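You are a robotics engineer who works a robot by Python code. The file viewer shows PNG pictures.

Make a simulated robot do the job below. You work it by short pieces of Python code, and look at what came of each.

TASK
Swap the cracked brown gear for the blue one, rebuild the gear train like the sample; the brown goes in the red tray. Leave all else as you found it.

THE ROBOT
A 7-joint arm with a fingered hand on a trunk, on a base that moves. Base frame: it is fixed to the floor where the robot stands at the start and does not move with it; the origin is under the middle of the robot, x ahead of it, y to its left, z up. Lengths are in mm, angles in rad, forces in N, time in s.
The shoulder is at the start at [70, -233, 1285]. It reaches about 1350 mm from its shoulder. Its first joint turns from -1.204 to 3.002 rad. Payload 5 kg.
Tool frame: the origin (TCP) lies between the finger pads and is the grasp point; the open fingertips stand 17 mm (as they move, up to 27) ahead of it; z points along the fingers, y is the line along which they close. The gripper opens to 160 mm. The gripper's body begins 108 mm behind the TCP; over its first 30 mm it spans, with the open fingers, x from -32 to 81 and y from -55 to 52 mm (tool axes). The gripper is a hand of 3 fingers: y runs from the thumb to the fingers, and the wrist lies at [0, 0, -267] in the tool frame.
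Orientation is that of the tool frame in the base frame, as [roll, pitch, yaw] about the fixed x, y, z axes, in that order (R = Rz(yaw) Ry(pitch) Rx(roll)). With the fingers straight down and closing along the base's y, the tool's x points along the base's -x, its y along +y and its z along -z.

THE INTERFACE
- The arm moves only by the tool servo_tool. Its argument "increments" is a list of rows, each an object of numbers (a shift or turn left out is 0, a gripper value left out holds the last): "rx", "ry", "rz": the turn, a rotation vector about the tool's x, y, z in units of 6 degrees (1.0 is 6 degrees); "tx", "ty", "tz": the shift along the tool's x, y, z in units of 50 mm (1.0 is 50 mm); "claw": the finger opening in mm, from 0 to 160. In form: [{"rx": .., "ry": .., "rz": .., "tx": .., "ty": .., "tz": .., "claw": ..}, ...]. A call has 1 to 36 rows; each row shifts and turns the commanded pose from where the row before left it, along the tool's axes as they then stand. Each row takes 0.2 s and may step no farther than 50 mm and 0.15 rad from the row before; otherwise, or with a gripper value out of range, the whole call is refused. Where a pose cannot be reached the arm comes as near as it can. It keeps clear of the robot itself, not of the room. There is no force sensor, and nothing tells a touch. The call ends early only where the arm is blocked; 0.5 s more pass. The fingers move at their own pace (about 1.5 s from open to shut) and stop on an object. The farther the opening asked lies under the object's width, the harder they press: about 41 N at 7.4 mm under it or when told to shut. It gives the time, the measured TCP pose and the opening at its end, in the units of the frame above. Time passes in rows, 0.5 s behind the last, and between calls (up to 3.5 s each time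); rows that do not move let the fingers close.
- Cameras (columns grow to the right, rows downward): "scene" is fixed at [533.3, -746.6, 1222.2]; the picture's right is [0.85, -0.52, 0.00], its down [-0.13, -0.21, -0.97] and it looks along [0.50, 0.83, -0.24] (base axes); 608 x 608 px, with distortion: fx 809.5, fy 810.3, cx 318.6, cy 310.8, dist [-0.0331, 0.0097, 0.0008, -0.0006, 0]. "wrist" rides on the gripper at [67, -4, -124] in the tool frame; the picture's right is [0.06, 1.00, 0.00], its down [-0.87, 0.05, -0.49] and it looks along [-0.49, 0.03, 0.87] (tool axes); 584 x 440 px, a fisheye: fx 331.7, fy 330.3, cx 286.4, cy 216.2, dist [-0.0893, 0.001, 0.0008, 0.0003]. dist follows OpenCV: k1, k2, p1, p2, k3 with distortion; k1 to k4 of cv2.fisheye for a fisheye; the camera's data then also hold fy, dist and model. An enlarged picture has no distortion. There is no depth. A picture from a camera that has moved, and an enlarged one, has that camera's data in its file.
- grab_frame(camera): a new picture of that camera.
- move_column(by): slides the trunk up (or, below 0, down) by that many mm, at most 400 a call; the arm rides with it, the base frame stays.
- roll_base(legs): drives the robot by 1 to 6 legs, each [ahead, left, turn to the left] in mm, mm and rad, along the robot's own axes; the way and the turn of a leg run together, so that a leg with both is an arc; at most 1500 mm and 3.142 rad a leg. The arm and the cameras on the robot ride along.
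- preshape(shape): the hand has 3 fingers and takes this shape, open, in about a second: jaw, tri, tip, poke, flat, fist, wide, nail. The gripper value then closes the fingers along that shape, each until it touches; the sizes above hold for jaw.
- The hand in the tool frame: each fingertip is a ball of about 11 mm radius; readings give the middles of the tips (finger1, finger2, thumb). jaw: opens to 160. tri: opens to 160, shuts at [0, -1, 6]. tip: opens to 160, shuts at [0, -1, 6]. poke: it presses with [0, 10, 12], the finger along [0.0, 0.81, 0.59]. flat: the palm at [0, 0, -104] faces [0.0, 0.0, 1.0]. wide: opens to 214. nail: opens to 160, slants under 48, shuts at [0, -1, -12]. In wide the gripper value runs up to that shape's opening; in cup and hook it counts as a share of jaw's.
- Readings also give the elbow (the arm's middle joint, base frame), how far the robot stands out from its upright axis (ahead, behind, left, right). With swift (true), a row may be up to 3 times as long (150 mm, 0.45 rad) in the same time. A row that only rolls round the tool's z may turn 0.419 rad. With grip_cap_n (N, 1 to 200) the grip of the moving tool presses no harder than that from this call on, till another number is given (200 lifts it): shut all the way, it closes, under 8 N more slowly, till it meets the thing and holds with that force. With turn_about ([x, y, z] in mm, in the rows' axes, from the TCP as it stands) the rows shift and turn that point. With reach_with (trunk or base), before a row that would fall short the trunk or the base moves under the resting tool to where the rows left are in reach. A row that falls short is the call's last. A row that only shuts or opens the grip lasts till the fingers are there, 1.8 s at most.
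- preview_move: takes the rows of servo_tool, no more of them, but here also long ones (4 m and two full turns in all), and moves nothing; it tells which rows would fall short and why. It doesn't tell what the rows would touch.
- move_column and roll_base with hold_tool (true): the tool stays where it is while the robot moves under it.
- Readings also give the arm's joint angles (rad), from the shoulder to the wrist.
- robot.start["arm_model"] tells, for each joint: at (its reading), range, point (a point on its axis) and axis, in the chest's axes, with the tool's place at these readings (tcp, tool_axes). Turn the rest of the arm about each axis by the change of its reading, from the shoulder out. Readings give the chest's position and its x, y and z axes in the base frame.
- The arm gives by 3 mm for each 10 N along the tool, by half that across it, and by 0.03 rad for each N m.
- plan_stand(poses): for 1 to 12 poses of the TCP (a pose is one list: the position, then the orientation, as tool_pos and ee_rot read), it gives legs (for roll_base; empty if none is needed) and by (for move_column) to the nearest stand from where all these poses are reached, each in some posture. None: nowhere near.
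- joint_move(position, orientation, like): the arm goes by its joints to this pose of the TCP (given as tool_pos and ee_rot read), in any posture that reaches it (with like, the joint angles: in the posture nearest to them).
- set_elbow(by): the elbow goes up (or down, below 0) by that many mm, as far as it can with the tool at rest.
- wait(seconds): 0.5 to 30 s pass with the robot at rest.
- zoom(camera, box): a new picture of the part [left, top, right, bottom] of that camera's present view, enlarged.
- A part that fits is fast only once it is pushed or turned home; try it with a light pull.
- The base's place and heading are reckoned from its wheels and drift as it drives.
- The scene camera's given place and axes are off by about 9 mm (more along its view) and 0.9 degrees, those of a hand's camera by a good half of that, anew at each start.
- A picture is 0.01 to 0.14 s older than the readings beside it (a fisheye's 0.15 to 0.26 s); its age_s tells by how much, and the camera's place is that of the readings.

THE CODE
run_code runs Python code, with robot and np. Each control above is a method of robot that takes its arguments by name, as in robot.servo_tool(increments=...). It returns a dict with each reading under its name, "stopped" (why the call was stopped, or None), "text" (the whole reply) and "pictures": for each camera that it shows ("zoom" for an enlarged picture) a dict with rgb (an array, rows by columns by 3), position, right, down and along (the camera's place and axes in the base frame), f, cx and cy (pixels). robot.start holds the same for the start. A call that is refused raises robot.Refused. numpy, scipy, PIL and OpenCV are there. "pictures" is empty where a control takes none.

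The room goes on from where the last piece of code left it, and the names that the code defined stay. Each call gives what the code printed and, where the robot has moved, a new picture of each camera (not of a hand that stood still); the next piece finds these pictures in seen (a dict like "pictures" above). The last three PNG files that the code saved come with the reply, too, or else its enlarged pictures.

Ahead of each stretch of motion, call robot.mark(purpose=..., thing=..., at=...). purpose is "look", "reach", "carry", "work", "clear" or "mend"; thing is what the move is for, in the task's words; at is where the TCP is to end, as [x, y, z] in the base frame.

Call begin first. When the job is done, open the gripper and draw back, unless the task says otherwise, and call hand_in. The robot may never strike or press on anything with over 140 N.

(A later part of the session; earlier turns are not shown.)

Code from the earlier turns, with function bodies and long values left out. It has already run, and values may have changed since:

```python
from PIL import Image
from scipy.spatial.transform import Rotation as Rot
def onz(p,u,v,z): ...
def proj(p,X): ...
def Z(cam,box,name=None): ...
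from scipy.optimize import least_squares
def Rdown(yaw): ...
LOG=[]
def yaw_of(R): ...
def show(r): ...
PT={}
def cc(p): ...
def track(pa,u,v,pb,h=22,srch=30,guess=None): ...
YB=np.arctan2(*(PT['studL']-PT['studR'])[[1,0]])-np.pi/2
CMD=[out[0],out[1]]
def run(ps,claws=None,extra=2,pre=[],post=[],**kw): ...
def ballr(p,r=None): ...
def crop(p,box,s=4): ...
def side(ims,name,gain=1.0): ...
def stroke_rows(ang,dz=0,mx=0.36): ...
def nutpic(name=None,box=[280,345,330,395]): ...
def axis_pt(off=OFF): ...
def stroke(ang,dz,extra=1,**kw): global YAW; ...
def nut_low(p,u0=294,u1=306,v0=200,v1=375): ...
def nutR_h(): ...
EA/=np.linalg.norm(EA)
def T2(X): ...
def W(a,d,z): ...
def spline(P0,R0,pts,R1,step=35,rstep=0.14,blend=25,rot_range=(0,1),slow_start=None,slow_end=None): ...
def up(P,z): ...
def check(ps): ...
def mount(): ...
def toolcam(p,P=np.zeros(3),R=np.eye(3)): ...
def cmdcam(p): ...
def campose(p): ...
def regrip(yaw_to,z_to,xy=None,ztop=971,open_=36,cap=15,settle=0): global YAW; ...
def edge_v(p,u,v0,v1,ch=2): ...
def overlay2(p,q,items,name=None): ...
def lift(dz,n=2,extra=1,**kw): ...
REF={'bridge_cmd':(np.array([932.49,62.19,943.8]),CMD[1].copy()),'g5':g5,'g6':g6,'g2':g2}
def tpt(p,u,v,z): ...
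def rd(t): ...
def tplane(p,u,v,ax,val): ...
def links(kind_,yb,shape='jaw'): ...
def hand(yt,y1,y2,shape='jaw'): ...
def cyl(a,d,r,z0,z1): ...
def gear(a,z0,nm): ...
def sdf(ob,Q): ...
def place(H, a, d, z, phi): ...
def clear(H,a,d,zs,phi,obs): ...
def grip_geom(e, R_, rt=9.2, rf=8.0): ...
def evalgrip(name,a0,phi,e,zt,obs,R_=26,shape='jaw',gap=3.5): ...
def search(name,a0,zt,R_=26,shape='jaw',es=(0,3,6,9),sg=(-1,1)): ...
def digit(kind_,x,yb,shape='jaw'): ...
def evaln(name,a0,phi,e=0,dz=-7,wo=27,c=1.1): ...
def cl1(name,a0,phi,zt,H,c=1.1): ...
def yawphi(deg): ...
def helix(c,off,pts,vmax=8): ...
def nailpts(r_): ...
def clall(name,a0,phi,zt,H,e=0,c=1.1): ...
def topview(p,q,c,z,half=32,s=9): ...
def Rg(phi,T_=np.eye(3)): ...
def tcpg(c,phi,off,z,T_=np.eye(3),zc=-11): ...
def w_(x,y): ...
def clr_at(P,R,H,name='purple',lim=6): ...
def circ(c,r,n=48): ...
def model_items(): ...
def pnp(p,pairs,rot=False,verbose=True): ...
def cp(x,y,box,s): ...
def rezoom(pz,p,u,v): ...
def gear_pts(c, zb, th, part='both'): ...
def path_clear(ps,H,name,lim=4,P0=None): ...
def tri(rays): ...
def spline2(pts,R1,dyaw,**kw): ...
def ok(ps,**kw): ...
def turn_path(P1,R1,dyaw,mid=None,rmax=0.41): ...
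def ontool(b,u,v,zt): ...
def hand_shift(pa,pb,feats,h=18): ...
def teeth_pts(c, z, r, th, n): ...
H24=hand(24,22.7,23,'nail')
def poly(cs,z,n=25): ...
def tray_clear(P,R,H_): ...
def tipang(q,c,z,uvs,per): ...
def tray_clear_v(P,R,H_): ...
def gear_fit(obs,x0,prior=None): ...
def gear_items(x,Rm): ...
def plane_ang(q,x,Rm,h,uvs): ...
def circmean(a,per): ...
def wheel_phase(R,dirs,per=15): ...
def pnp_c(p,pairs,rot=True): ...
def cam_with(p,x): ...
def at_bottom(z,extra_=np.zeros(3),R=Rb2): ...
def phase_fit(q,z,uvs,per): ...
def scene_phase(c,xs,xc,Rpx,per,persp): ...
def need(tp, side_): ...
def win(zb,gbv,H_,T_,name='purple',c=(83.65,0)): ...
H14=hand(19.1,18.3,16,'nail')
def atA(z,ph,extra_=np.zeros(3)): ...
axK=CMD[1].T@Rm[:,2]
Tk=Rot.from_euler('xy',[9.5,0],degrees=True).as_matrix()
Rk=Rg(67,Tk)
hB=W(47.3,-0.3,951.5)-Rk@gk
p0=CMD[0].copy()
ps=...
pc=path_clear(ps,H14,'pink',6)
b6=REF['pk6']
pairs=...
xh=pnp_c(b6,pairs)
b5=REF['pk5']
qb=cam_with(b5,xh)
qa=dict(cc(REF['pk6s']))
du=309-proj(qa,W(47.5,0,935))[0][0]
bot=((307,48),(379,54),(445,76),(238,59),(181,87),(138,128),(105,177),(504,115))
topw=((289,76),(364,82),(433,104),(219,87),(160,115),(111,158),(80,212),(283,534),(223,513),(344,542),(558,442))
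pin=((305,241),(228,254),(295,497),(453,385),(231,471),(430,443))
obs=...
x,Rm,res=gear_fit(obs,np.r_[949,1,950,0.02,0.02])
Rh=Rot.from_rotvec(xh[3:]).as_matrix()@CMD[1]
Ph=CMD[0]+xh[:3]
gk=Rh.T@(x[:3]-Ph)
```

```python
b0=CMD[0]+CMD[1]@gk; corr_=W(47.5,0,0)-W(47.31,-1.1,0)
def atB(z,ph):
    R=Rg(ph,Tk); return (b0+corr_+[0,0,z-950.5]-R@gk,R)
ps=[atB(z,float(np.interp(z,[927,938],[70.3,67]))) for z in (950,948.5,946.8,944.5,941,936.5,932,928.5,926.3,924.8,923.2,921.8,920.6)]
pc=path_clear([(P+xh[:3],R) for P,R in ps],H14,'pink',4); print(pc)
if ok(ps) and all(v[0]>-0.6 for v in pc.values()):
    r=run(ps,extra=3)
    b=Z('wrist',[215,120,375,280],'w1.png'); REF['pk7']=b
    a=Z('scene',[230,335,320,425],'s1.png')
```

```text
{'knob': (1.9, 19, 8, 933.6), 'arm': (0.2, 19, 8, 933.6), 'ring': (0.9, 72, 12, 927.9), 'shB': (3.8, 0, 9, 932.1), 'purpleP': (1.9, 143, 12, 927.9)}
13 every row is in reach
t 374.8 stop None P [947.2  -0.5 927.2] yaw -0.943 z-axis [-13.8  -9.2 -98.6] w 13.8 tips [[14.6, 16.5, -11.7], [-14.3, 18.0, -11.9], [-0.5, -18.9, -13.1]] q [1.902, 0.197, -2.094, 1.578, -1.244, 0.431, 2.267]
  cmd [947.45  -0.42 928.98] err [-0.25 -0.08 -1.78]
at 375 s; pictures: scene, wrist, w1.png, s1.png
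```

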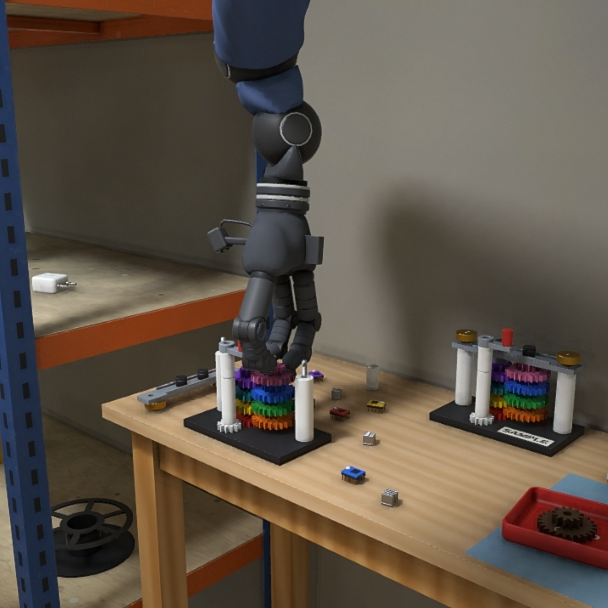

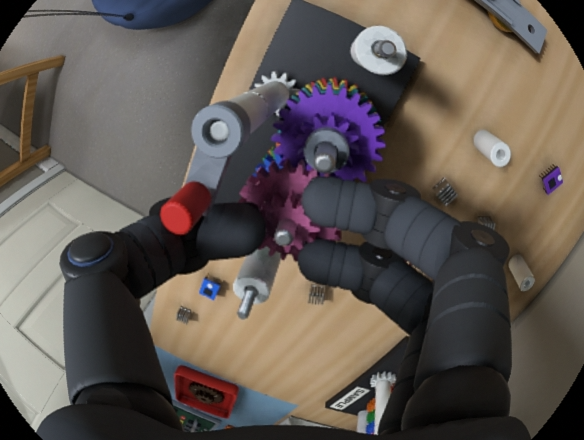

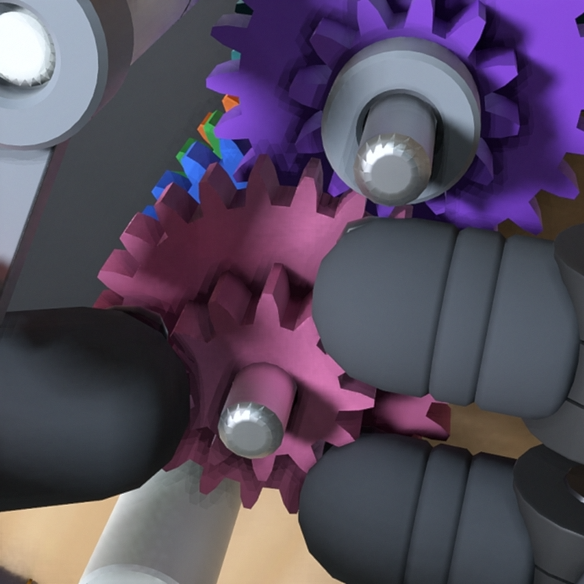

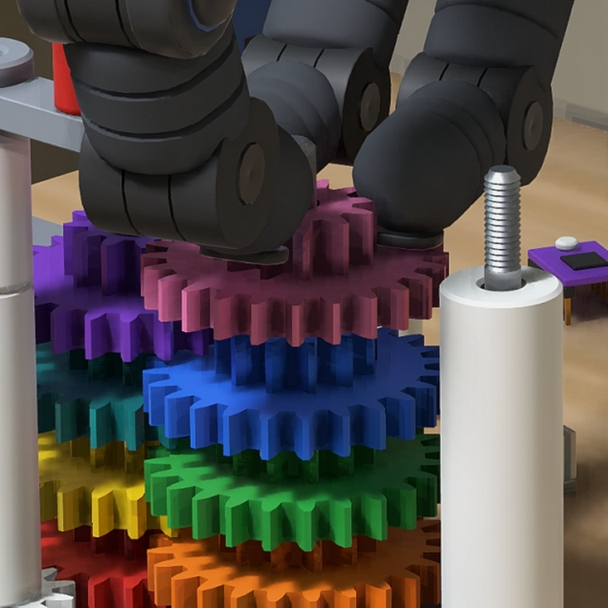

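```python
r=run([atB(919.6,70.3)],extra=1)
robot.mark(purpose='clear',thing='pink gear',at=[float(CMD[0][0]),float(CMD[0][1]),1000.0])
r=run([],pre=[{'claw':26}],extra=1)
a=Z('scene',[230,335,320,425],'s1.png')
a=Z('scene',[125,345,235,455],'s2.png')
b=Z('wrist',[215,120,375,280],'w1.png')
```

```text
t 375.3 stop None P [947.6   1.4 926.7] yaw -0.943 z-axis [-14.   -9.3 -98.6] w 13.8 tips [[14.6, 16.5, -11.7], [-14.3, 18.0, -11.9], [-0.5, -18.9, -13.1]] q [1.901, 0.197, -2.094, 1.578, -1.244, 0.429, 2.267]
  cmd [947.45  -0.42 927.98] err [ 0.15  1.82 -1.28]
t 376.7 stop None P [947.8   0.9 926.7] yaw -0.943 z-axis [-14.   -9.3 -98.6] w 24.1 tips [[15.2, 22.6, -11.6], [-15.2, 23.3, -11.8], [0.1, -24.4, -13.0]] q [1.902, 0.197, -2.094, 1.578, -1.244, 0.429, 2.267]
  cmd [947.45  -0.42 927.98] err [ 0.35  1.32 -1.28]
at 377 s; pictures: scene, wrist, s1.png, s2.png, w1.png
```

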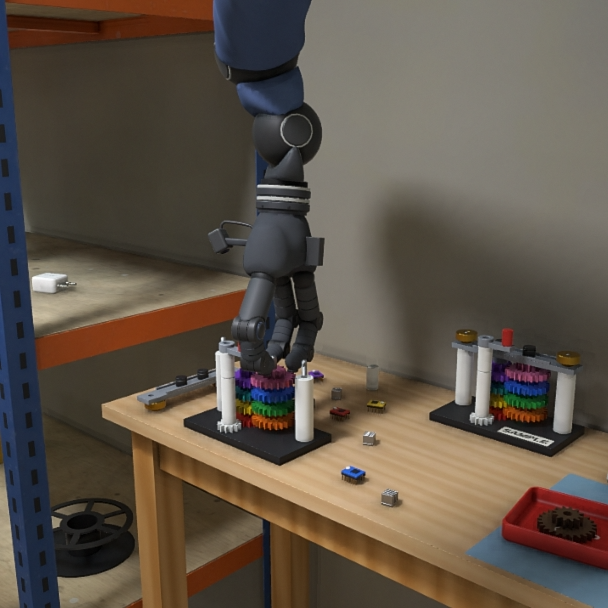

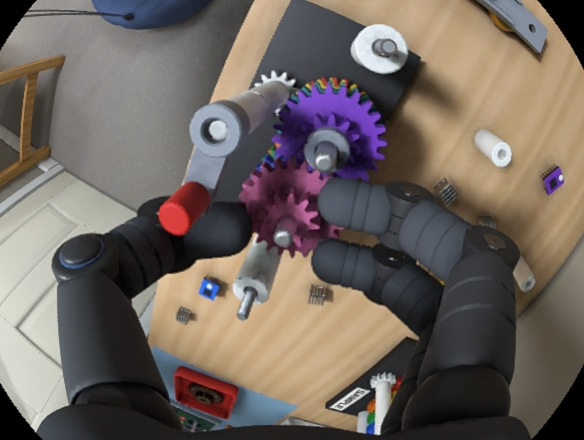

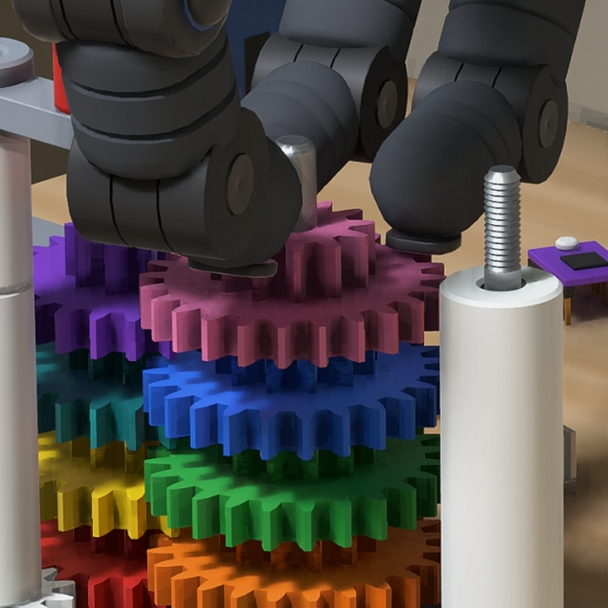

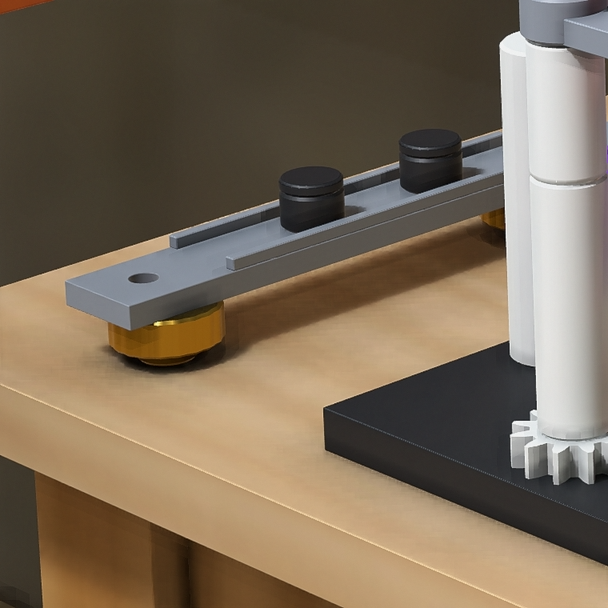

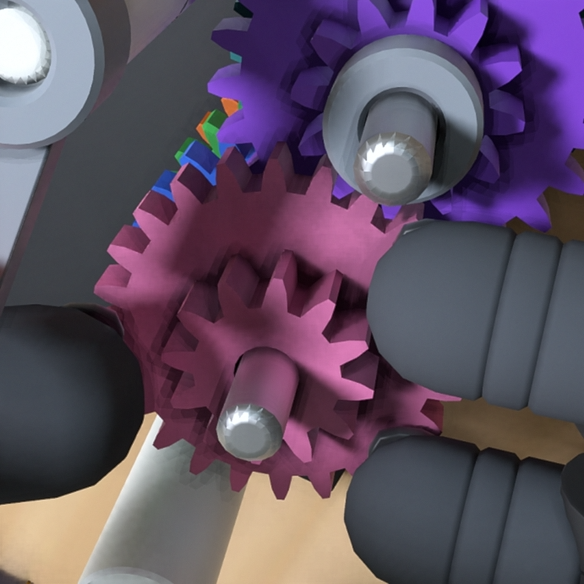

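```python
for l in LOG:
    if 160<l['clock']<190: print(l['clock'],l['tool_pos'],l['ee_rot'],l['width'],l['fingertips'])
p0=CMD[0].copy(); ey=Rdown(yawphi(67))[:,1]
pu=[(p0+[0,0,dz]+ey*s,Rg(ph,Rot.from_euler('x',t,degrees=True).as_matrix())) for dz,s,t,ph in ((3,0.3,9.5,69),(10,0.8,8.5,67),(22,1.5,6.5,66),(40,2,4,65),(57,2,2,65),(68,2,0.7,64),(72,2,0,63))]
pc=path_clear(pu,H24,'pink',4); print(pc)
if ok(pu) and all(v[0]>0 for v in pc.values()):
    r=run(pu,extra=0)
    Pb,Rbp=REF['bridge_park']
    robot.mark(purpose='reach',thing='bridge with its two caps',at=[float(v) for v in Pb])
    show(robot.preshape(shape='jaw'))
    a=Z('scene',[205,320,325,440],'s1.png')
```

```text
160.1 [865.2, 147.9, 868.6] [3.138, -0.003, -2.87] 34.3 [[14.8, 27.3, 6.1], [-15.5, 26.8, 6.5], [-0.2, -27.5, 3.7]]
163.0 [949.3, -0.1, 1013.8] [3.139, 0.0, -2.87] 33.2 [[14.8, 27.3, 6.1], [-15.2, 27.3, 6.2], [0.2, -29.7, 5.5]]
163.9 [949.1, 0.2, 1013.8] [3.14, 0.0, -2.87] 157.7 [[15.1, 86.2, 7.3], [-14.6, 88.1, 6.4], [0.2, -90.0, 6.0]]
166.0 [950.1, 1.1, 1000.6] [3.14, 0.0, -2.87] 42.6 [[15.4, 25.1, -12.1], [-14.7, 27.0, -12.5], [-0.3, -34.8, -12.0]]
167.0 [950.1, 1.1, 1000.5] [3.14, 0.0, -2.87] 23.1 [[15.3, 20.4, -11.9], [-14.4, 22.0, -12.5], [-0.2, -24.1, -13.4]]
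167.9 [950.0, 1.1, 1000.5] [3.14, 0.0, -2.87] 154.5 [[15.8, 89.4, 6.8], [-15.3, 89.1, 7.2], [0.5, -88.2, 6.2]]
171.1 [930.7, 60.9, 983.7] [-3.139, -0.003, 1.843] 40.1 [[14.1, 30.1, 5.9], [-14.6, 30.9, 5.8], [0.7, -31.6, 5.3]]
172.3 [932.2, 61.7, 942.7] [-3.139, -0.003, 1.843] 40.3 [[14.1, 30.1, 5.9], [-14.6, 30.9, 5.8], [0.7, -31.6, 5.3]]
174.5 [932.1, 61.8, 942.3] [-3.139, -0.003, 1.843] 20.1 [[15.5, 20.0, 5.1], [-15.3, 20.3, 5.8], [-0.7, -19.5, 4.0]]
175.4 [931.9, 62.2, 948.2] [-3.139, -0.005, 1.845] 20.1 [[15.5, 20.0, 5.1], [-15.3, 20.3, 5.8], [-0.7, -19.5, 4.0]]
176.3 [931.7, 62.8, 952.8] [-3.139, -0.005, 1.845] 20.1 [[15.5, 20.0, 5.1], [-15.3, 20.3, 5.8], [-0.7, -19.5, 4.0]]
177.2 [932.9, 61.6, 962.0] [-3.139, -0.005, 1.843] 20.1 [[15.5, 20.0, 5.1], [-15.3, 20.3, 5.8], [-0.7, -19.5, 4.0]]
182.1 [878.0, 159.7, 899.8] [3.137, 0.002, -2.869] 20.1 [[15.5, 20.0, 5.1], [-15.3, 20.3, 5.8], [-0.7, -19.5, 4.0]]
183.6 [878.6, 159.5, 874.7] [3.137, 0.002, -2.869] 20.1 [[15.5, 20.0, 5.1], [-15.3, 20.3, 5.8], [-0.7, -19.5, 4.0]]
184.7 [879.7, 158.7, 871.4] [3.136, 0.001, -2.87] 20.3 [[15.5, 20.0, 5.1], [-15.3, 20.3, 5.8], [-0.7, -19.5, 4.0]]
186.0 [880.0, 158.6, 872.7] [3.137, 0.004, -2.87] 33.5 [[14.9, 25.5, 5.8], [-14.9, 26.3, 6.3], [-0.3, -27.7, 5.0]]
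189.6 [948.7, -0.7, 1000.6] [3.139, -0.004, 2.298] 33.5 [[14.9, 25.5, 5.8], [-14.9, 26.3, 6.3], [-0.3, -27.7, 5.0]]
{'knob': (3.7, 41, 0, 928.7), 'arm': (1.8, 1, 1, 932.7), 'purpleP': (2.6, 143, 0, 928.7), 'ring': (3.0, 72, 0, 928.7)}
7 every row is in reach
t 378.5 stop None P [948.6   0.3 997.5] yaw -0.822 z-axis [  -0.1    0.2 -100. ] w 24.1 tips [[15.2, 22.6, -11.6], [-15.2, 23.3, -11.8], [0.1, -24.4, -13.0]] q [1.993, 0.298, -2.03, 1.721, -1.185, 0.346, 2.222]
  cmd [949.     0.84 999.98] err [-0.4  -0.54 -2.48]
t 379.4 stop None P [948.4   0.3 997.5] yaw -0.824 z-axis [  -0.1    0.2 -100. ] w 158.2 tips [[14.8, 86.8, 7.8], [-14.9, 86.6, 8.1], [0.3, -88.8, 6.3]] q [1.993, 0.297, -2.03, 1.721, -1.187, 0.347, 2.224]
at 379 s; pictures: scene, wrist, s1.png
```

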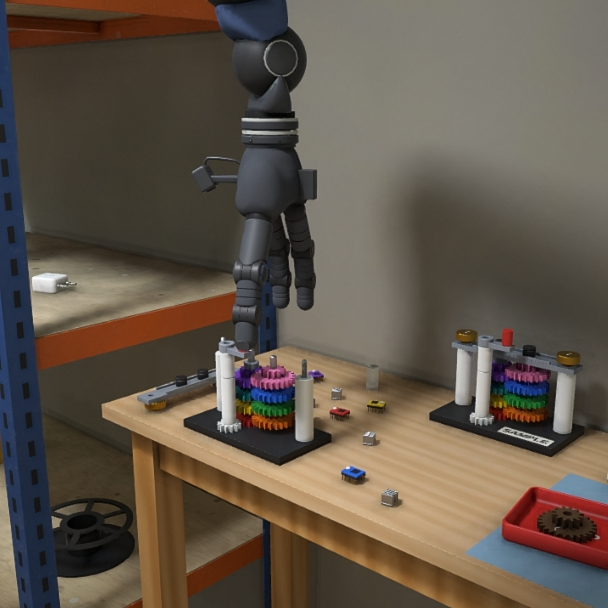

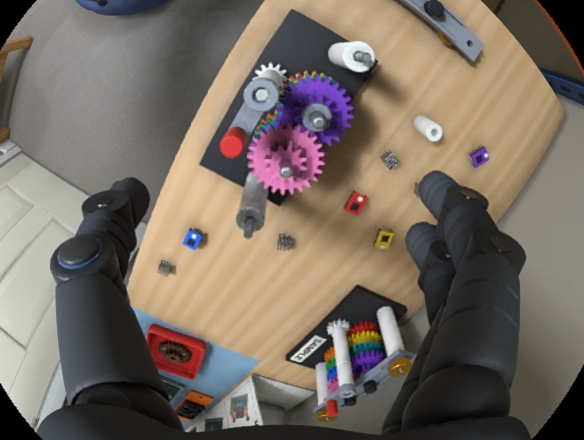

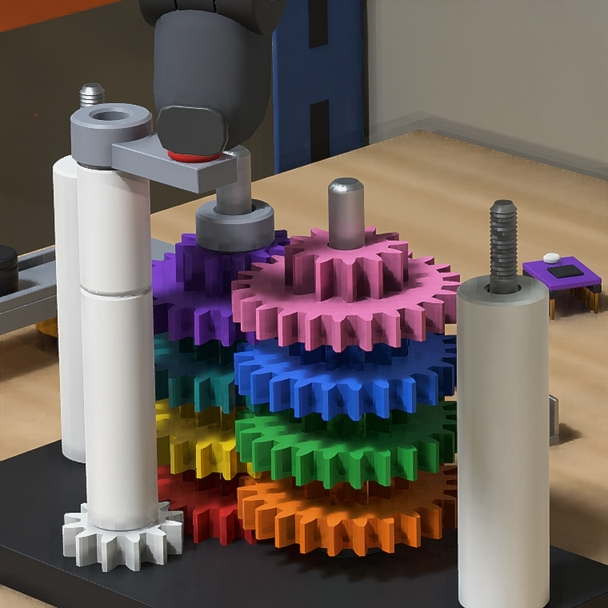

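```python
p0=CMD[0].copy()
ps=spline(CMD[0],CMD[1],[p0+[-8,22,18],Pb*[1,1,0]+[0,0,1010],Pb+[0,0,22]],Rbp,step=35,rstep=0.14,blend=[15,50],rot_range=(0.05,0.7),slow_end=(4,8))
print(np.round([list(T2(p[0])) for p in ps],0))
if ok(ps):
    r=run(ps,claws=[None,34]+[None]*(len(ps)-2),extra=3,grip_cap_n=28)
    b=Z('wrist',[210,130,380,300]); REF['br1']=b
    side([Image.fromarray(b['rgb']),Image.fromarray(REF['g10']['rgb']),Image.fromarray(REF['g5']['rgb'])],'c1.png')
```

```text
[[  55.   -0. 1006.]
 [  73.   -2. 1016.]
 [  97.   -5. 1017.]
 [ 116.   -8. 1016.]
 [ 134.  -11. 1015.]
 [ 152.  -13. 1014.]
 [ 169.  -16. 1013.]
 [ 188.  -19. 1009.]
 [ 207.  -22.  997.]
 [ 218.  -23.  967.]
 [ 218.  -23.  937.]
 [ 218.  -23.  914.]
 [ 218.  -23.  900.]
 [ 218.  -23.  894.]]
14 every row is in reach
t 383.0 stop None P [879.3 157.4 892.5] yaw 0.276 z-axis [  -0.1   -0.1 -100. ] w 32.9 tips [[15.7, 27.0, 6.8], [-14.5, 26.9, 7.2], [1.1, -28.6, 5.2]] q [1.934, 0.012, -2.122, 1.703, -0.988, 0.29, 1.401]
  cmd [879.39 158.26 894.3 ] err [-0.09 -0.86 -1.8 ]
at 383 s; pictures: scene, wrist, c1.png
```

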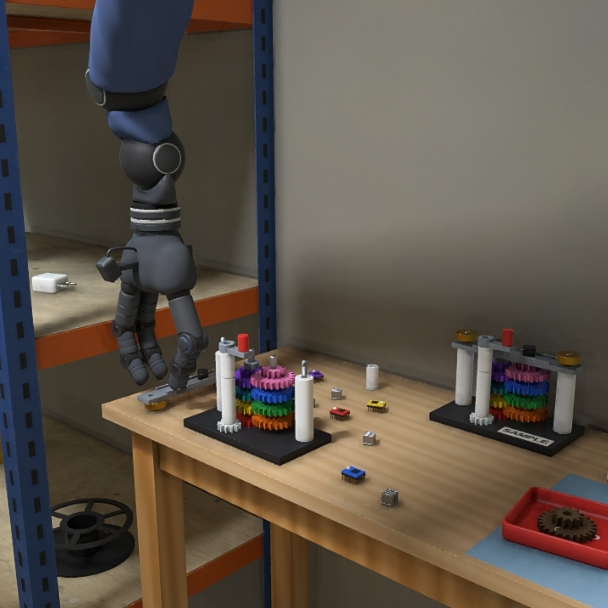

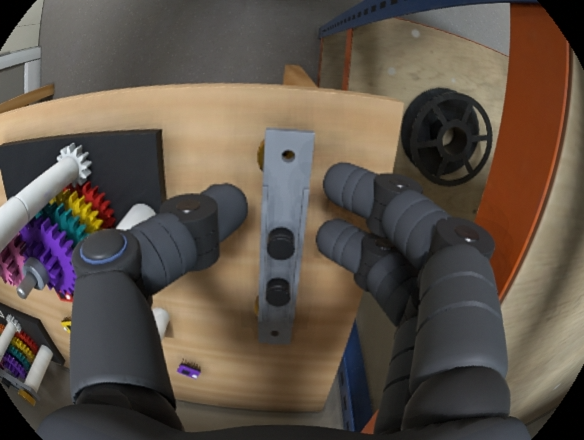

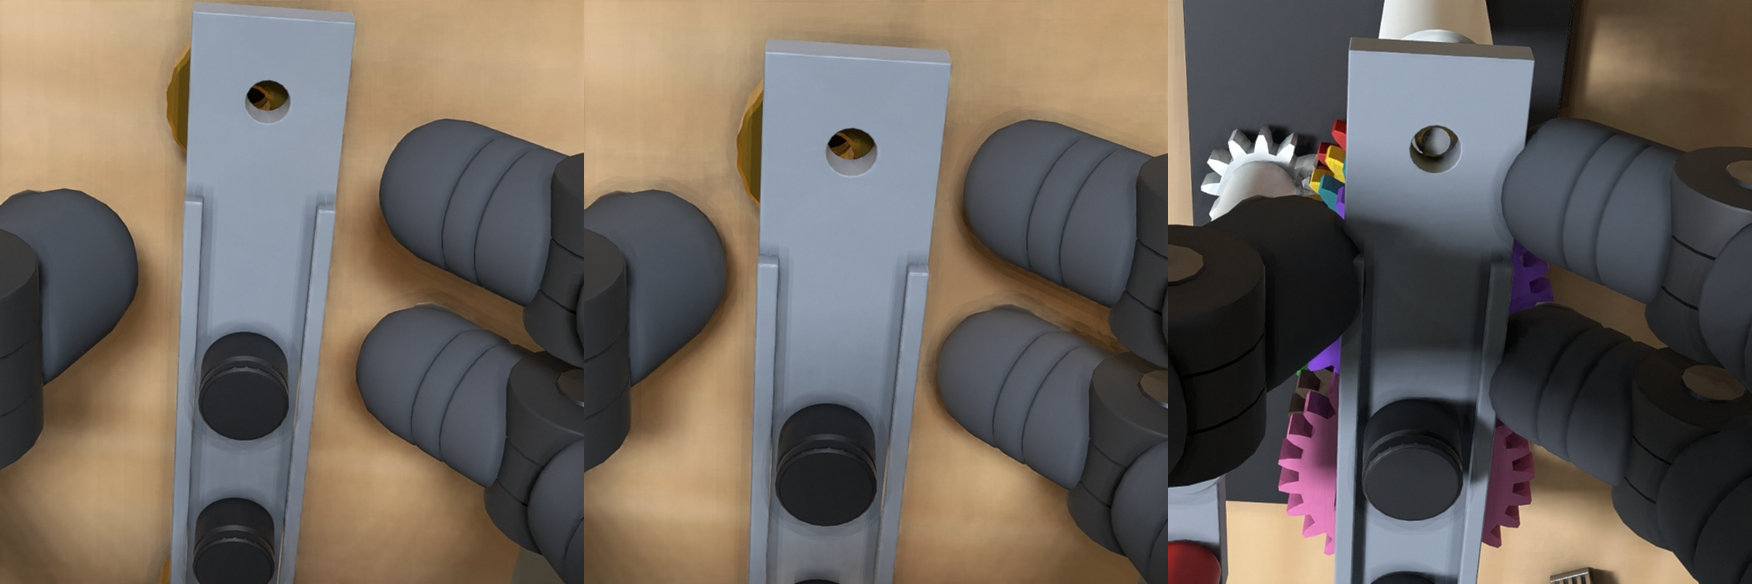

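```python
r=run([(Pb*[1,1,0]+[0,0,z],CMD[1]) for z in (890,883,877,874.3,873.6)],extra=2)
b=Z('wrist',[210,130,380,300]); REF['br2']=b
for nm,(u,v) in dict(hole=(268,148),corner=(185,48),cap=(245,480)).items():
    print(nm,np.round(np.array(track(REF['g5'],u,v,b,h=30,srch=25))-[u,v,0],2))
side([Image.fromarray(b['rgb']),Image.fromarray(REF['g5']['rgb'])],'c1.png')
```

```text
t 384.5 stop None P [877.5 157.7 873.4] yaw 0.276 z-axis [  -0.1   -0.1 -100. ] w 32.9 tips [[15.7, 27.0, 6.8], [-14.5, 26.9, 7.2], [1.1, -28.6, 5.2]] q [1.906, 0.009, -2.133, 1.696, -0.981, 0.264, 1.398]
  cmd [879.39 158.26 873.6 ] err [-1.89 -0.56 -0.2 ]
hole [4.87 9.29 0.58]
corner [7.56 9.18 0.35]
cap [-25.    25.     0.31]
at 385 s; pictures: scene, wrist, c1.png
```

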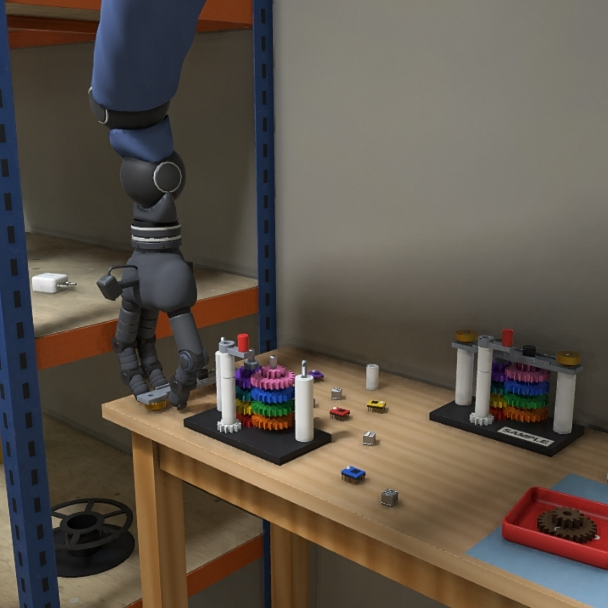

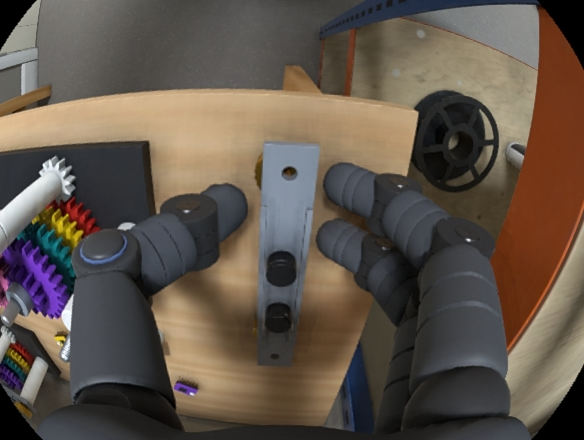

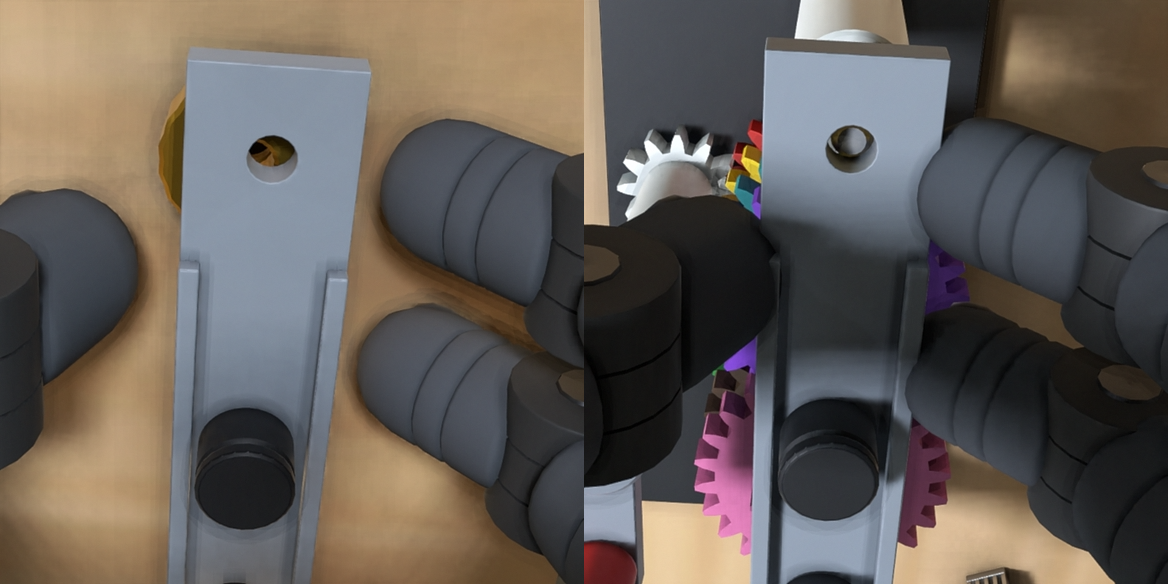

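```python
gb0=CMD[0]+[1.1,0.9,-0.4]
r=run([(gb0,CMD[1])],post=[{},{'claw':0}],extra=4,grip_cap_n=7)
r=run([],extra=4,grip_cap_n=28)
b=Z('wrist',[210,130,380,300]); REF['br3']=b
robot.mark(purpose='carry',thing='bridge with its two caps',at=[float(v) for v in REF['bridge_cmd'][0]])
r=run([(gb0+[0,0,dz],CMD[1]) for dz in (1,3,7,12)],extra=3)
b2=Z('wrist',[210,130,380,300]); REF['br4']=b2; b3=Z('wrist',[210,240,380,410]); REF['br5']=b3
side([Image.fromarray(b['rgb']),Image.fromarray(b2['rgb'])],'c1.png')
side([Image.fromarray(b3['rgb']),Image.fromarray(REF['g6']['rgb'])],'c2.png')
a=Z('scene',[125,335,235,445],'s1.png')
```

```text
t 386.7 stop None P [879.7 159.1 872.6] yaw 0.276 z-axis [  -0.1   -0.1 -100. ] w 19.7 tips [[14.9, 20.3, 5.8], [-15.0, 19.6, 7.4], [0.3, -22.6, 5.1]] q [1.904, 0.005, -2.133, 1.691, -0.983, 0.265, 1.396]
  cmd [880.49 159.16 873.2 ] err [-0.79 -0.06 -0.6 ]
t 387.6 stop None P [879.8 159.  872.6] yaw 0.276 z-axis [  -0.1   -0.1 -100. ] w 19.9 tips [[15.1, 19.6, 5.6], [-14.8, 19.6, 5.6], [-0.4, -21.0, 3.4]] q [1.904, 0.005, -2.133, 1.691, -0.983, 0.265, 1.396]
  cmd [880.49 159.16 873.2 ] err [-0.69 -0.16 -0.6 ]
t 389.1 stop None P [879.5 158.4 883.4] yaw 0.276 z-axis [  -0.1   -0.1 -100. ] w 19.9 tips [[15.1, 19.6, 5.6], [-14.8, 19.6, 5.6], [-0.4, -21.0, 3.4]] q [1.916, 0.01, -2.122, 1.695, -0.991, 0.276, 1.396]
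  cmd [880.49 159.16 885.2 ] err [-0.99 -0.76 -1.8 ]
at 389 s; pictures: scene, wrist, c1.png, c2.png, s1.png
```

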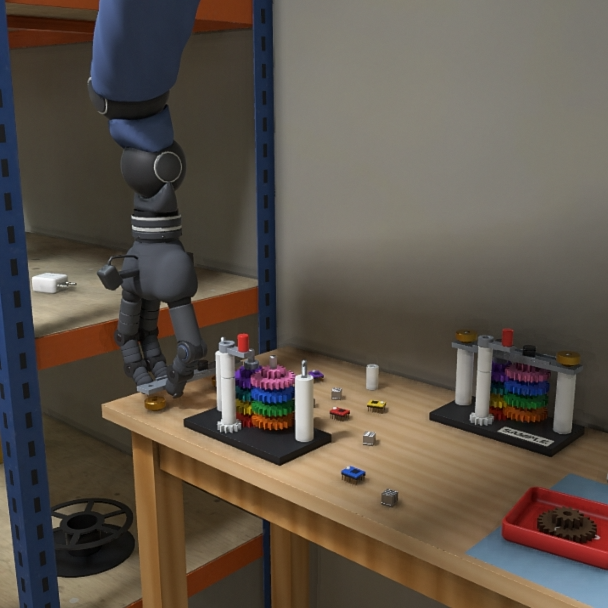

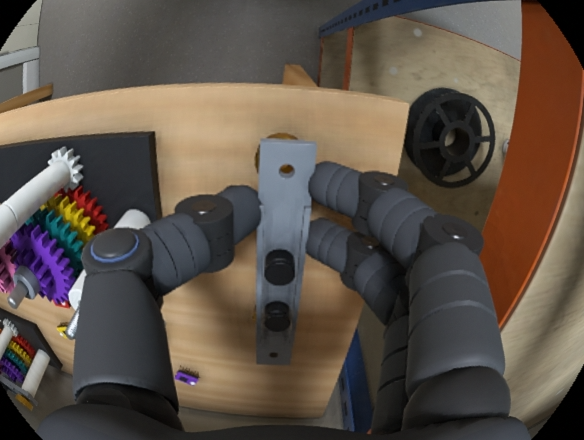

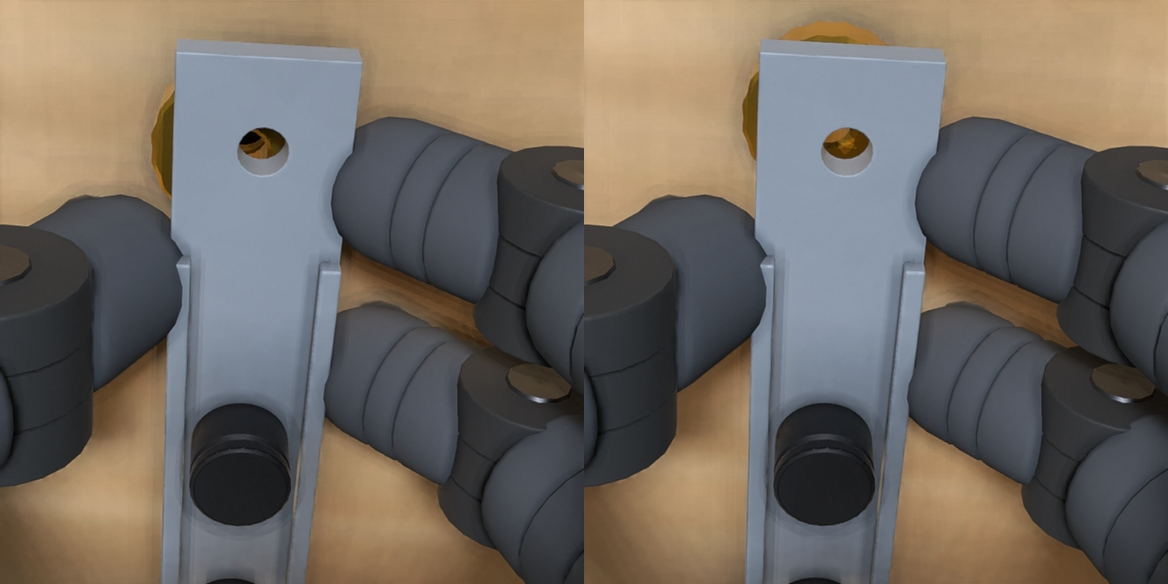

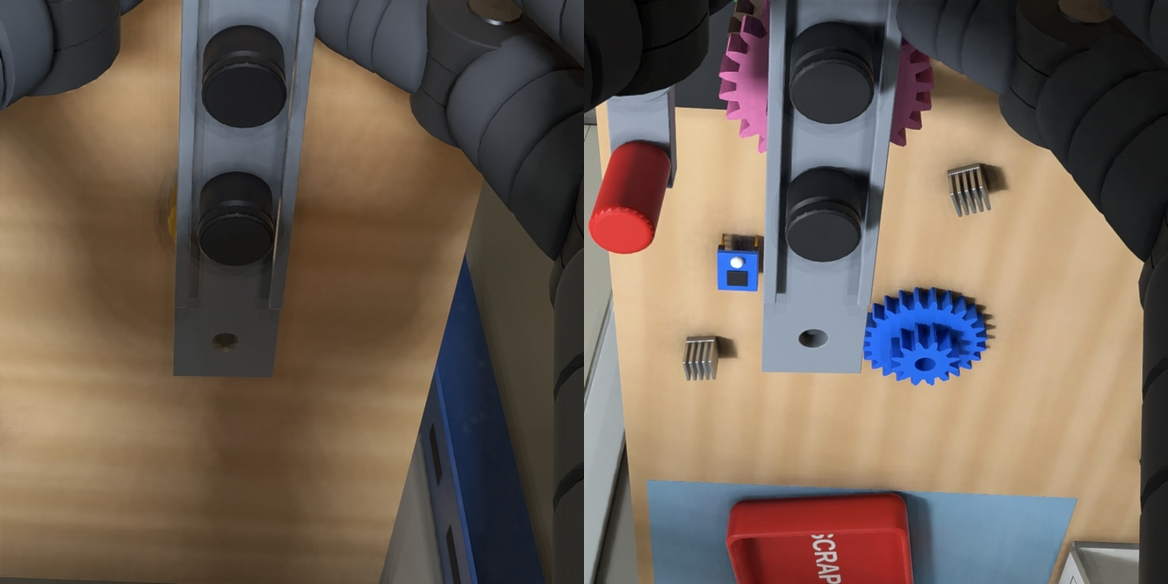

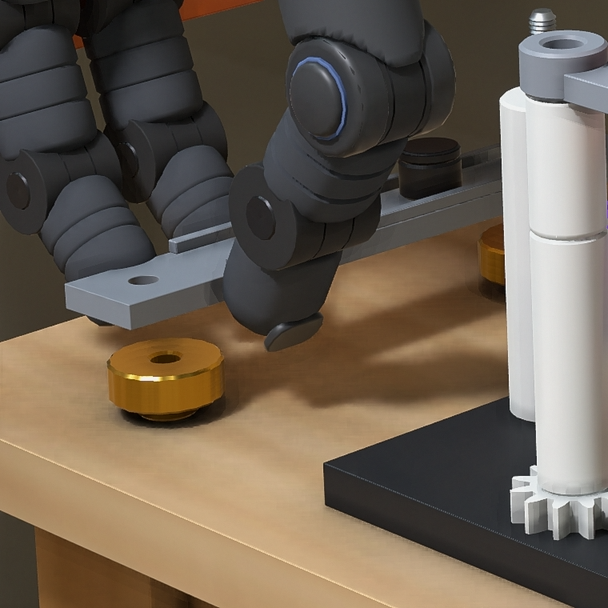

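```python
Ps,Rs=REF['bridge_cmd']
hS=Ps+Rs@np.array([0.3,0.6,0])+[0,0,24]
p0=CMD[0].copy()
ps=spline(CMD[0],CMD[1],[p0*[1,1,0]+[0,0,1004],hS*[1,1,0]+[0,0,1004],hS],Rs,step=20,rstep=0.12,blend=[35,22],rot_range=(0.25,0.85),slow_end=(6,5))
print(np.round([list(T2(p[0]))+[np.degrees(YB-yaw_of(p[1]))] for p in ps],0))
if ok(ps):
    r=run(ps,extra=4)
    b2=Z('wrist',[210,130,380,300]); REF['br6']=b2; b3=Z('wrist',[210,240,380,410]); REF['br7']=b3
    side([Image.fromarray(b2['rgb']),Image.fromarray(b3['rgb'])],'c1.png')
    a=Z('scene',[205,305,325,425],'s1.png'); REF['br7s']=a
```

```text
[[ 219.  -22.  895.   -0.]
 [ 219.  -22.  913.   -0.]
 [ 219.  -22.  932.   -0.]
 [ 219.  -22.  951.    2.]
 [ 219.  -22.  966.    8.]
 [ 218.  -22.  977.   15.]
 [ 215.  -21.  987.   22.]
 [ 210.  -20.  995.   28.]
 [ 204.  -19. 1000.   35.]
 [ 196.  -17. 1003.   41.]
 [ 187.  -15. 1004.   48.]
 [ 179.  -13. 1004.   54.]
 [ 170.  -11. 1004.   61.]
 [ 161.   -9. 1004.   68.]
 [ 152.   -7. 1004.   74.]
 [ 141.   -5. 1004.   81.]
 [ 127.   -2. 1004.   87.]
 [ 113.    1.  993.   90.]
 [ 111.    2.  979.   90.]
 [ 111.    2.  972.   90.]
 [ 111.    2.  968.   90.]]
21 every row is in reach
t 394.2 stop None P [933.1  62.9 966.7] yaw -1.286 z-axis [  -0.     0.3 -100. ] w 19.9 tips [[15.1, 19.6, 5.6], [-14.8, 19.6, 5.6], [-0.4, -21.0, 3.4]] q [1.902, 0.222, -1.951, 1.691, -1.23, 0.281, 2.742]
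  cmd [932.98  62.64 967.8 ] err [ 0.12  0.26 -1.1 ]
at 394 s; pictures: scene, wrist, c1.png, s1.png
```

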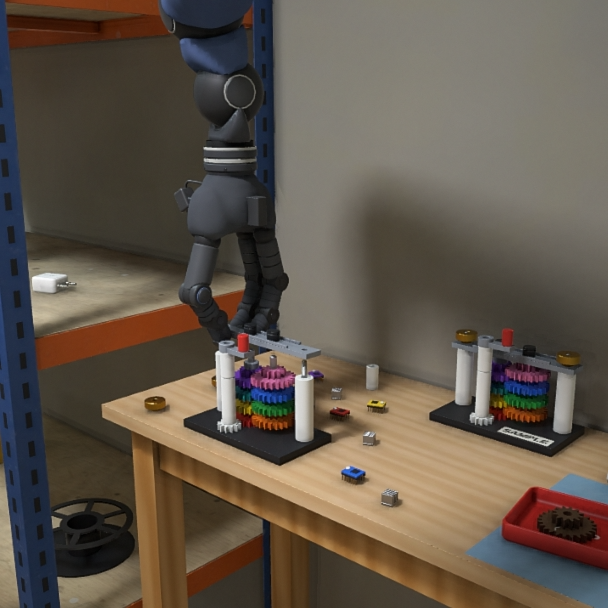

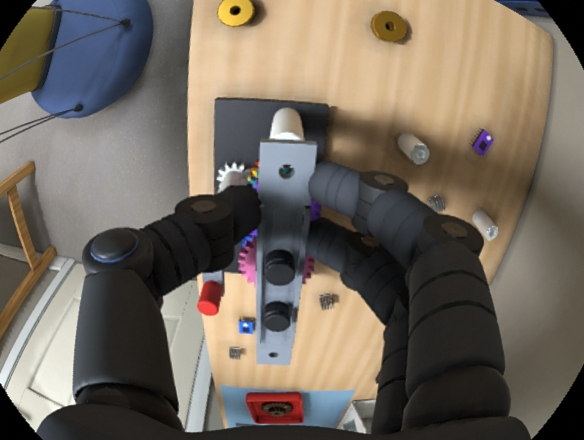

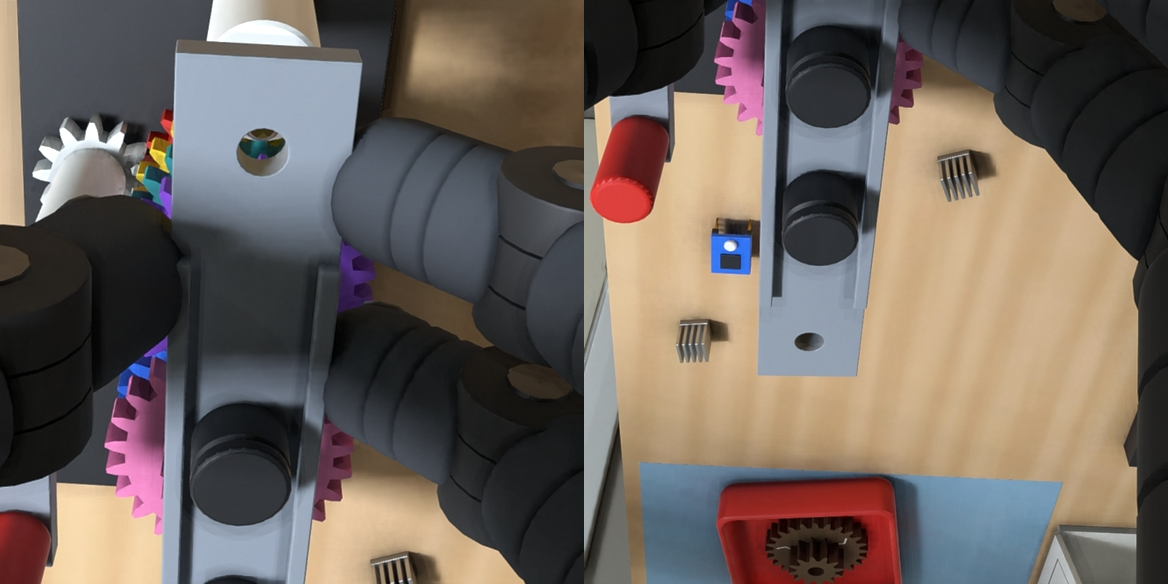

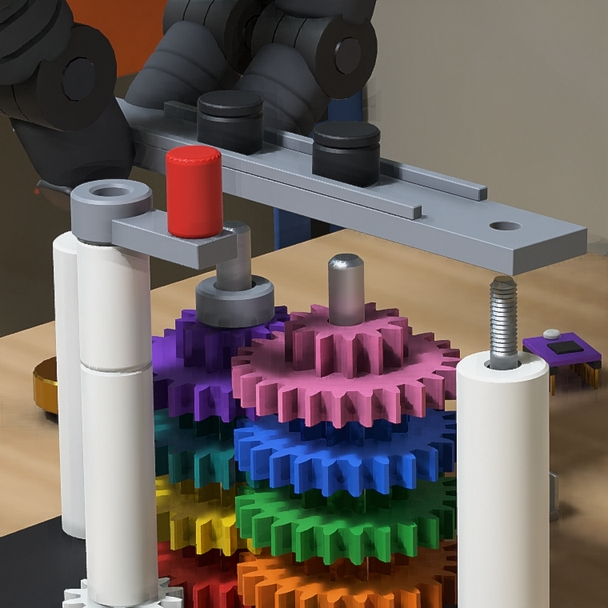

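```python
g5,g6=REF['g5'],REF['g6']; n5,n6=REF['br6'],REF['br7']
side([Image.fromarray(g5['rgb']),Image.fromarray(n5['rgb'])],'c1.png',1.3)
side([crop(g6,(0,130,200,400),3),crop(n6,(0,110,200,380),3)],'c2.png',1.2)
print(g5['position'],n5['position'],g6['position'],n6['position'])
a=Z('scene',[284,338,326,380],'s1.png'); REF['br8s']=a
```

```text
[ 909.4  126.  1084.9] [ 909.4  126.7 1090.6] [ 909.4  126.  1084.9] [ 909.4  126.7 1090.6]
at 394 s; pictures: c1.png, c2.png, s1.png
```

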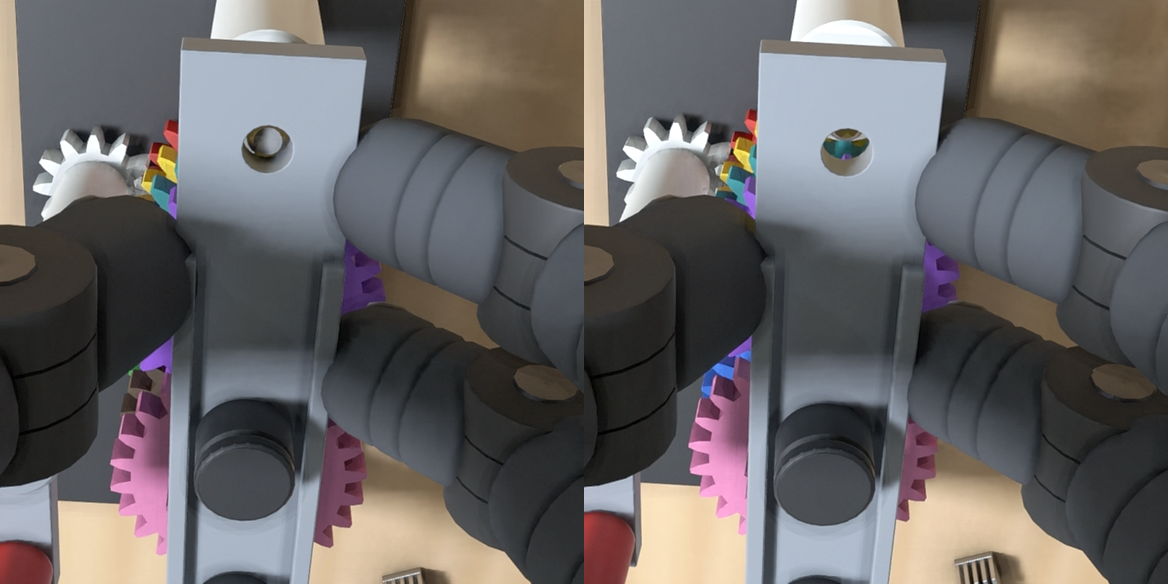

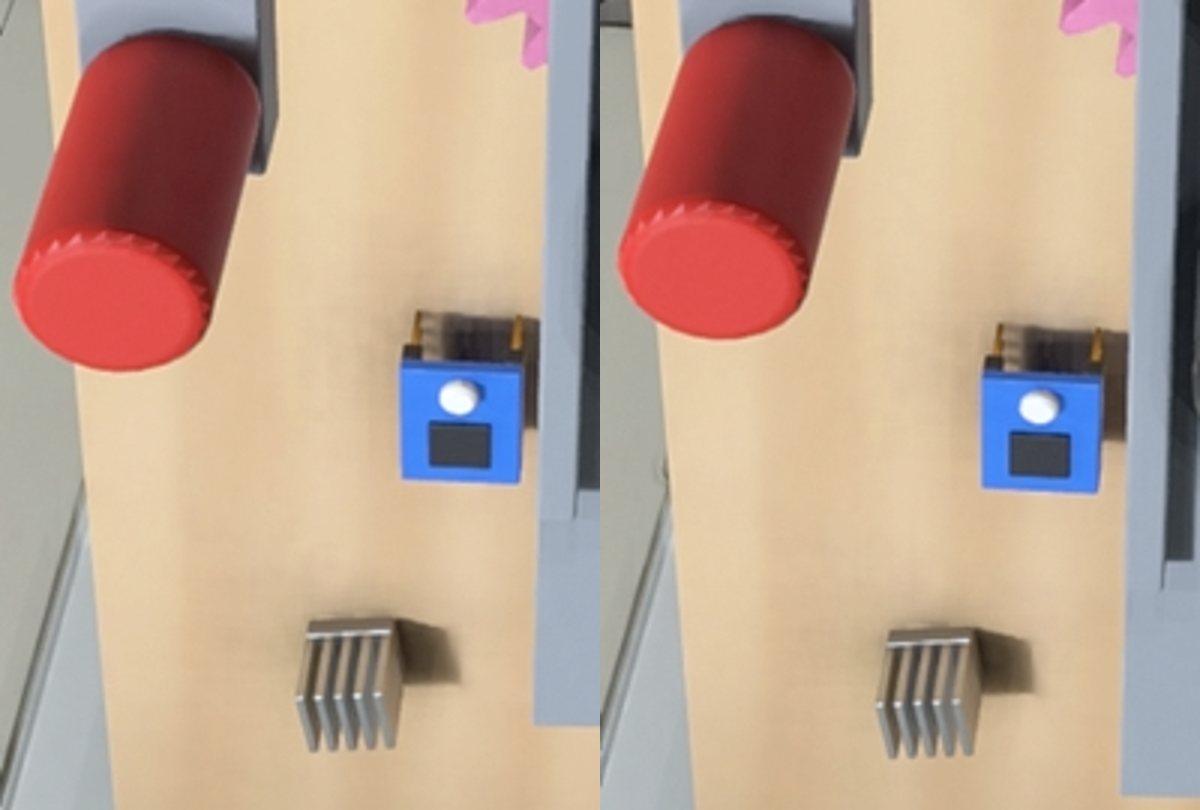

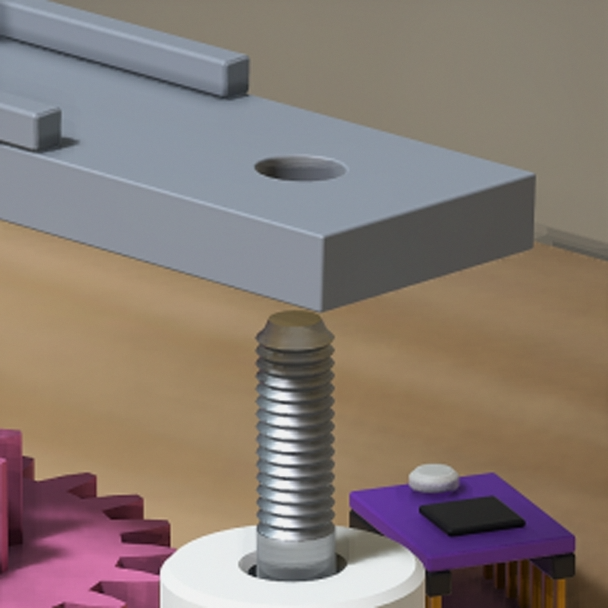

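```python
Pg5=Ps+[0,0,18.7]
q5=toolcam(g5,Pg5,Rs); q6=toolcam(g6,Pg5,Rs)
L=[]
def add(ga,qa_,na,u,v,z,guess,h=14):
    t=track(ga,u,v,na,h=h,srch=14,guess=guess); L.append((na,onz(qa_,u,v,z),t[:2])); print((u,v),np.round(t,2))
add(g6,q6,n6,37,233,977.2,(38,199),h=26)
add(g6,q6,n6,153,263,863.5,(146,246))
add(g6,q6,n6,116,362,863,(109,345))
add(g6,q6,n6,386,192,863,(374,178),h=20)
add(g5,q5,n5,70,140,866,(68,129))
add(g5,q5,n5,125,135,866,(120,125))
L.append((n5,onz(q5,267,30,934.1),(265,20)))
def f(x):
    return np.r_[np.ravel([proj(cam_with(p,x),X)[0]-np.array(uv) for p,X,uv in L]),x[3:]*30]
s=least_squares(f,np.zeros(6)); xh=s.x; print(np.round(xh[:3],2),np.round(xh[3:],4),np.round(s.fun,1))
zt=Pg5[2]-4; zn=CMD[0][2]+xh[2]-4
for nm,(qa_,uv),(pb,uv2) in (('left',(q5,(268,148)),(n5,(263,151))),('right',(q6,(229,339)),(n6,(225,341)))):
    A_=onz(qa_,*uv,zt); B_=onz(cam_with(pb,xh),*uv2,zn); print(nm,np.round(T2(B_)-T2(A_),2))
print('stud in g5',T2(onz(q5,266,140,952.8)),'hole',T2(onz(q5,268,148,zt)),T2(onz(q6,229,339,zt)))
qa=cc(REF['br8s']); print('scene right hole offset',(301-294.5-(proj(qa,W(0,0,963))[0][0]-proj(qa,W(0,0,952.8))[0][0]))/13.2)
```

```text
(37, 233) [ 37.28 202.32   0.97]
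(153, 263) [146.37 246.32   0.98]
(116, 362) [109.17 344.35   0.96]
(386, 192) [375.24 177.49   0.94]
(70, 140) [ 69.12 127.29   0.99]
(125, 135) [122.79 122.95   0.99]
[0.08 0.2  1.91] [-0.   -0.    0.01] [ 0.8  0.6 -0.3 -0.1 -0.6 -0.1 -0.2  0.1  0.6 -0.   0.7  0.  -1.1 -0.5 -0.  -0.1  0.4]
left [-0.01 -0.15  7.21]
right [-0.64  1.22  7.21]
stud in g5 [130.76   1.02 952.8 ] hole [131.85   1.22 958.5 ] [  0.83   1.38 958.5 ]
scene right hole offset 0.5317569243077951
at 394 s; pictures: none, as the robot has not moved
```

```python
hl=np.array([20.85,-0.6,0]); Rn=Rot.from_euler('z',-0.0065).as_matrix()@CMD[1]
Pn=CMD[0]+CMD[1]@hl-Rn@hl+EA*0.25
ps=[(Pn*[1,1,0]+[0,0,z],Rn) for z in (967,965.5,963.8,962,960,958,956.2,954.5,953)]
r=run(ps,extra=2)
b2=Z('wrist',[210,130,380,300]); b3=Z('wrist',[210,240,380,410])
side([Image.fromarray(b2['rgb']),Image.fromarray(b3['rgb'])],'c1.png')
a=Z('scene',[215,315,325,425],'s1.png')
```

```text
t 396.5 stop None P [933.9  62.8 951.5] yaw -1.293 z-axis [  -0.3    0.  -100. ] w 19.8 tips [[15.1, 19.6, 5.6], [-14.8, 19.6, 5.6], [-0.4, -21.0, 3.4]] q [1.883, 0.222, -1.955, 1.688, -1.225, 0.262, 2.751]
  cmd [932.79  62.84 953.  ] err [ 1.11 -0.04 -1.5 ]
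at 397 s; pictures: scene, wrist, c1.png, s1.png
```

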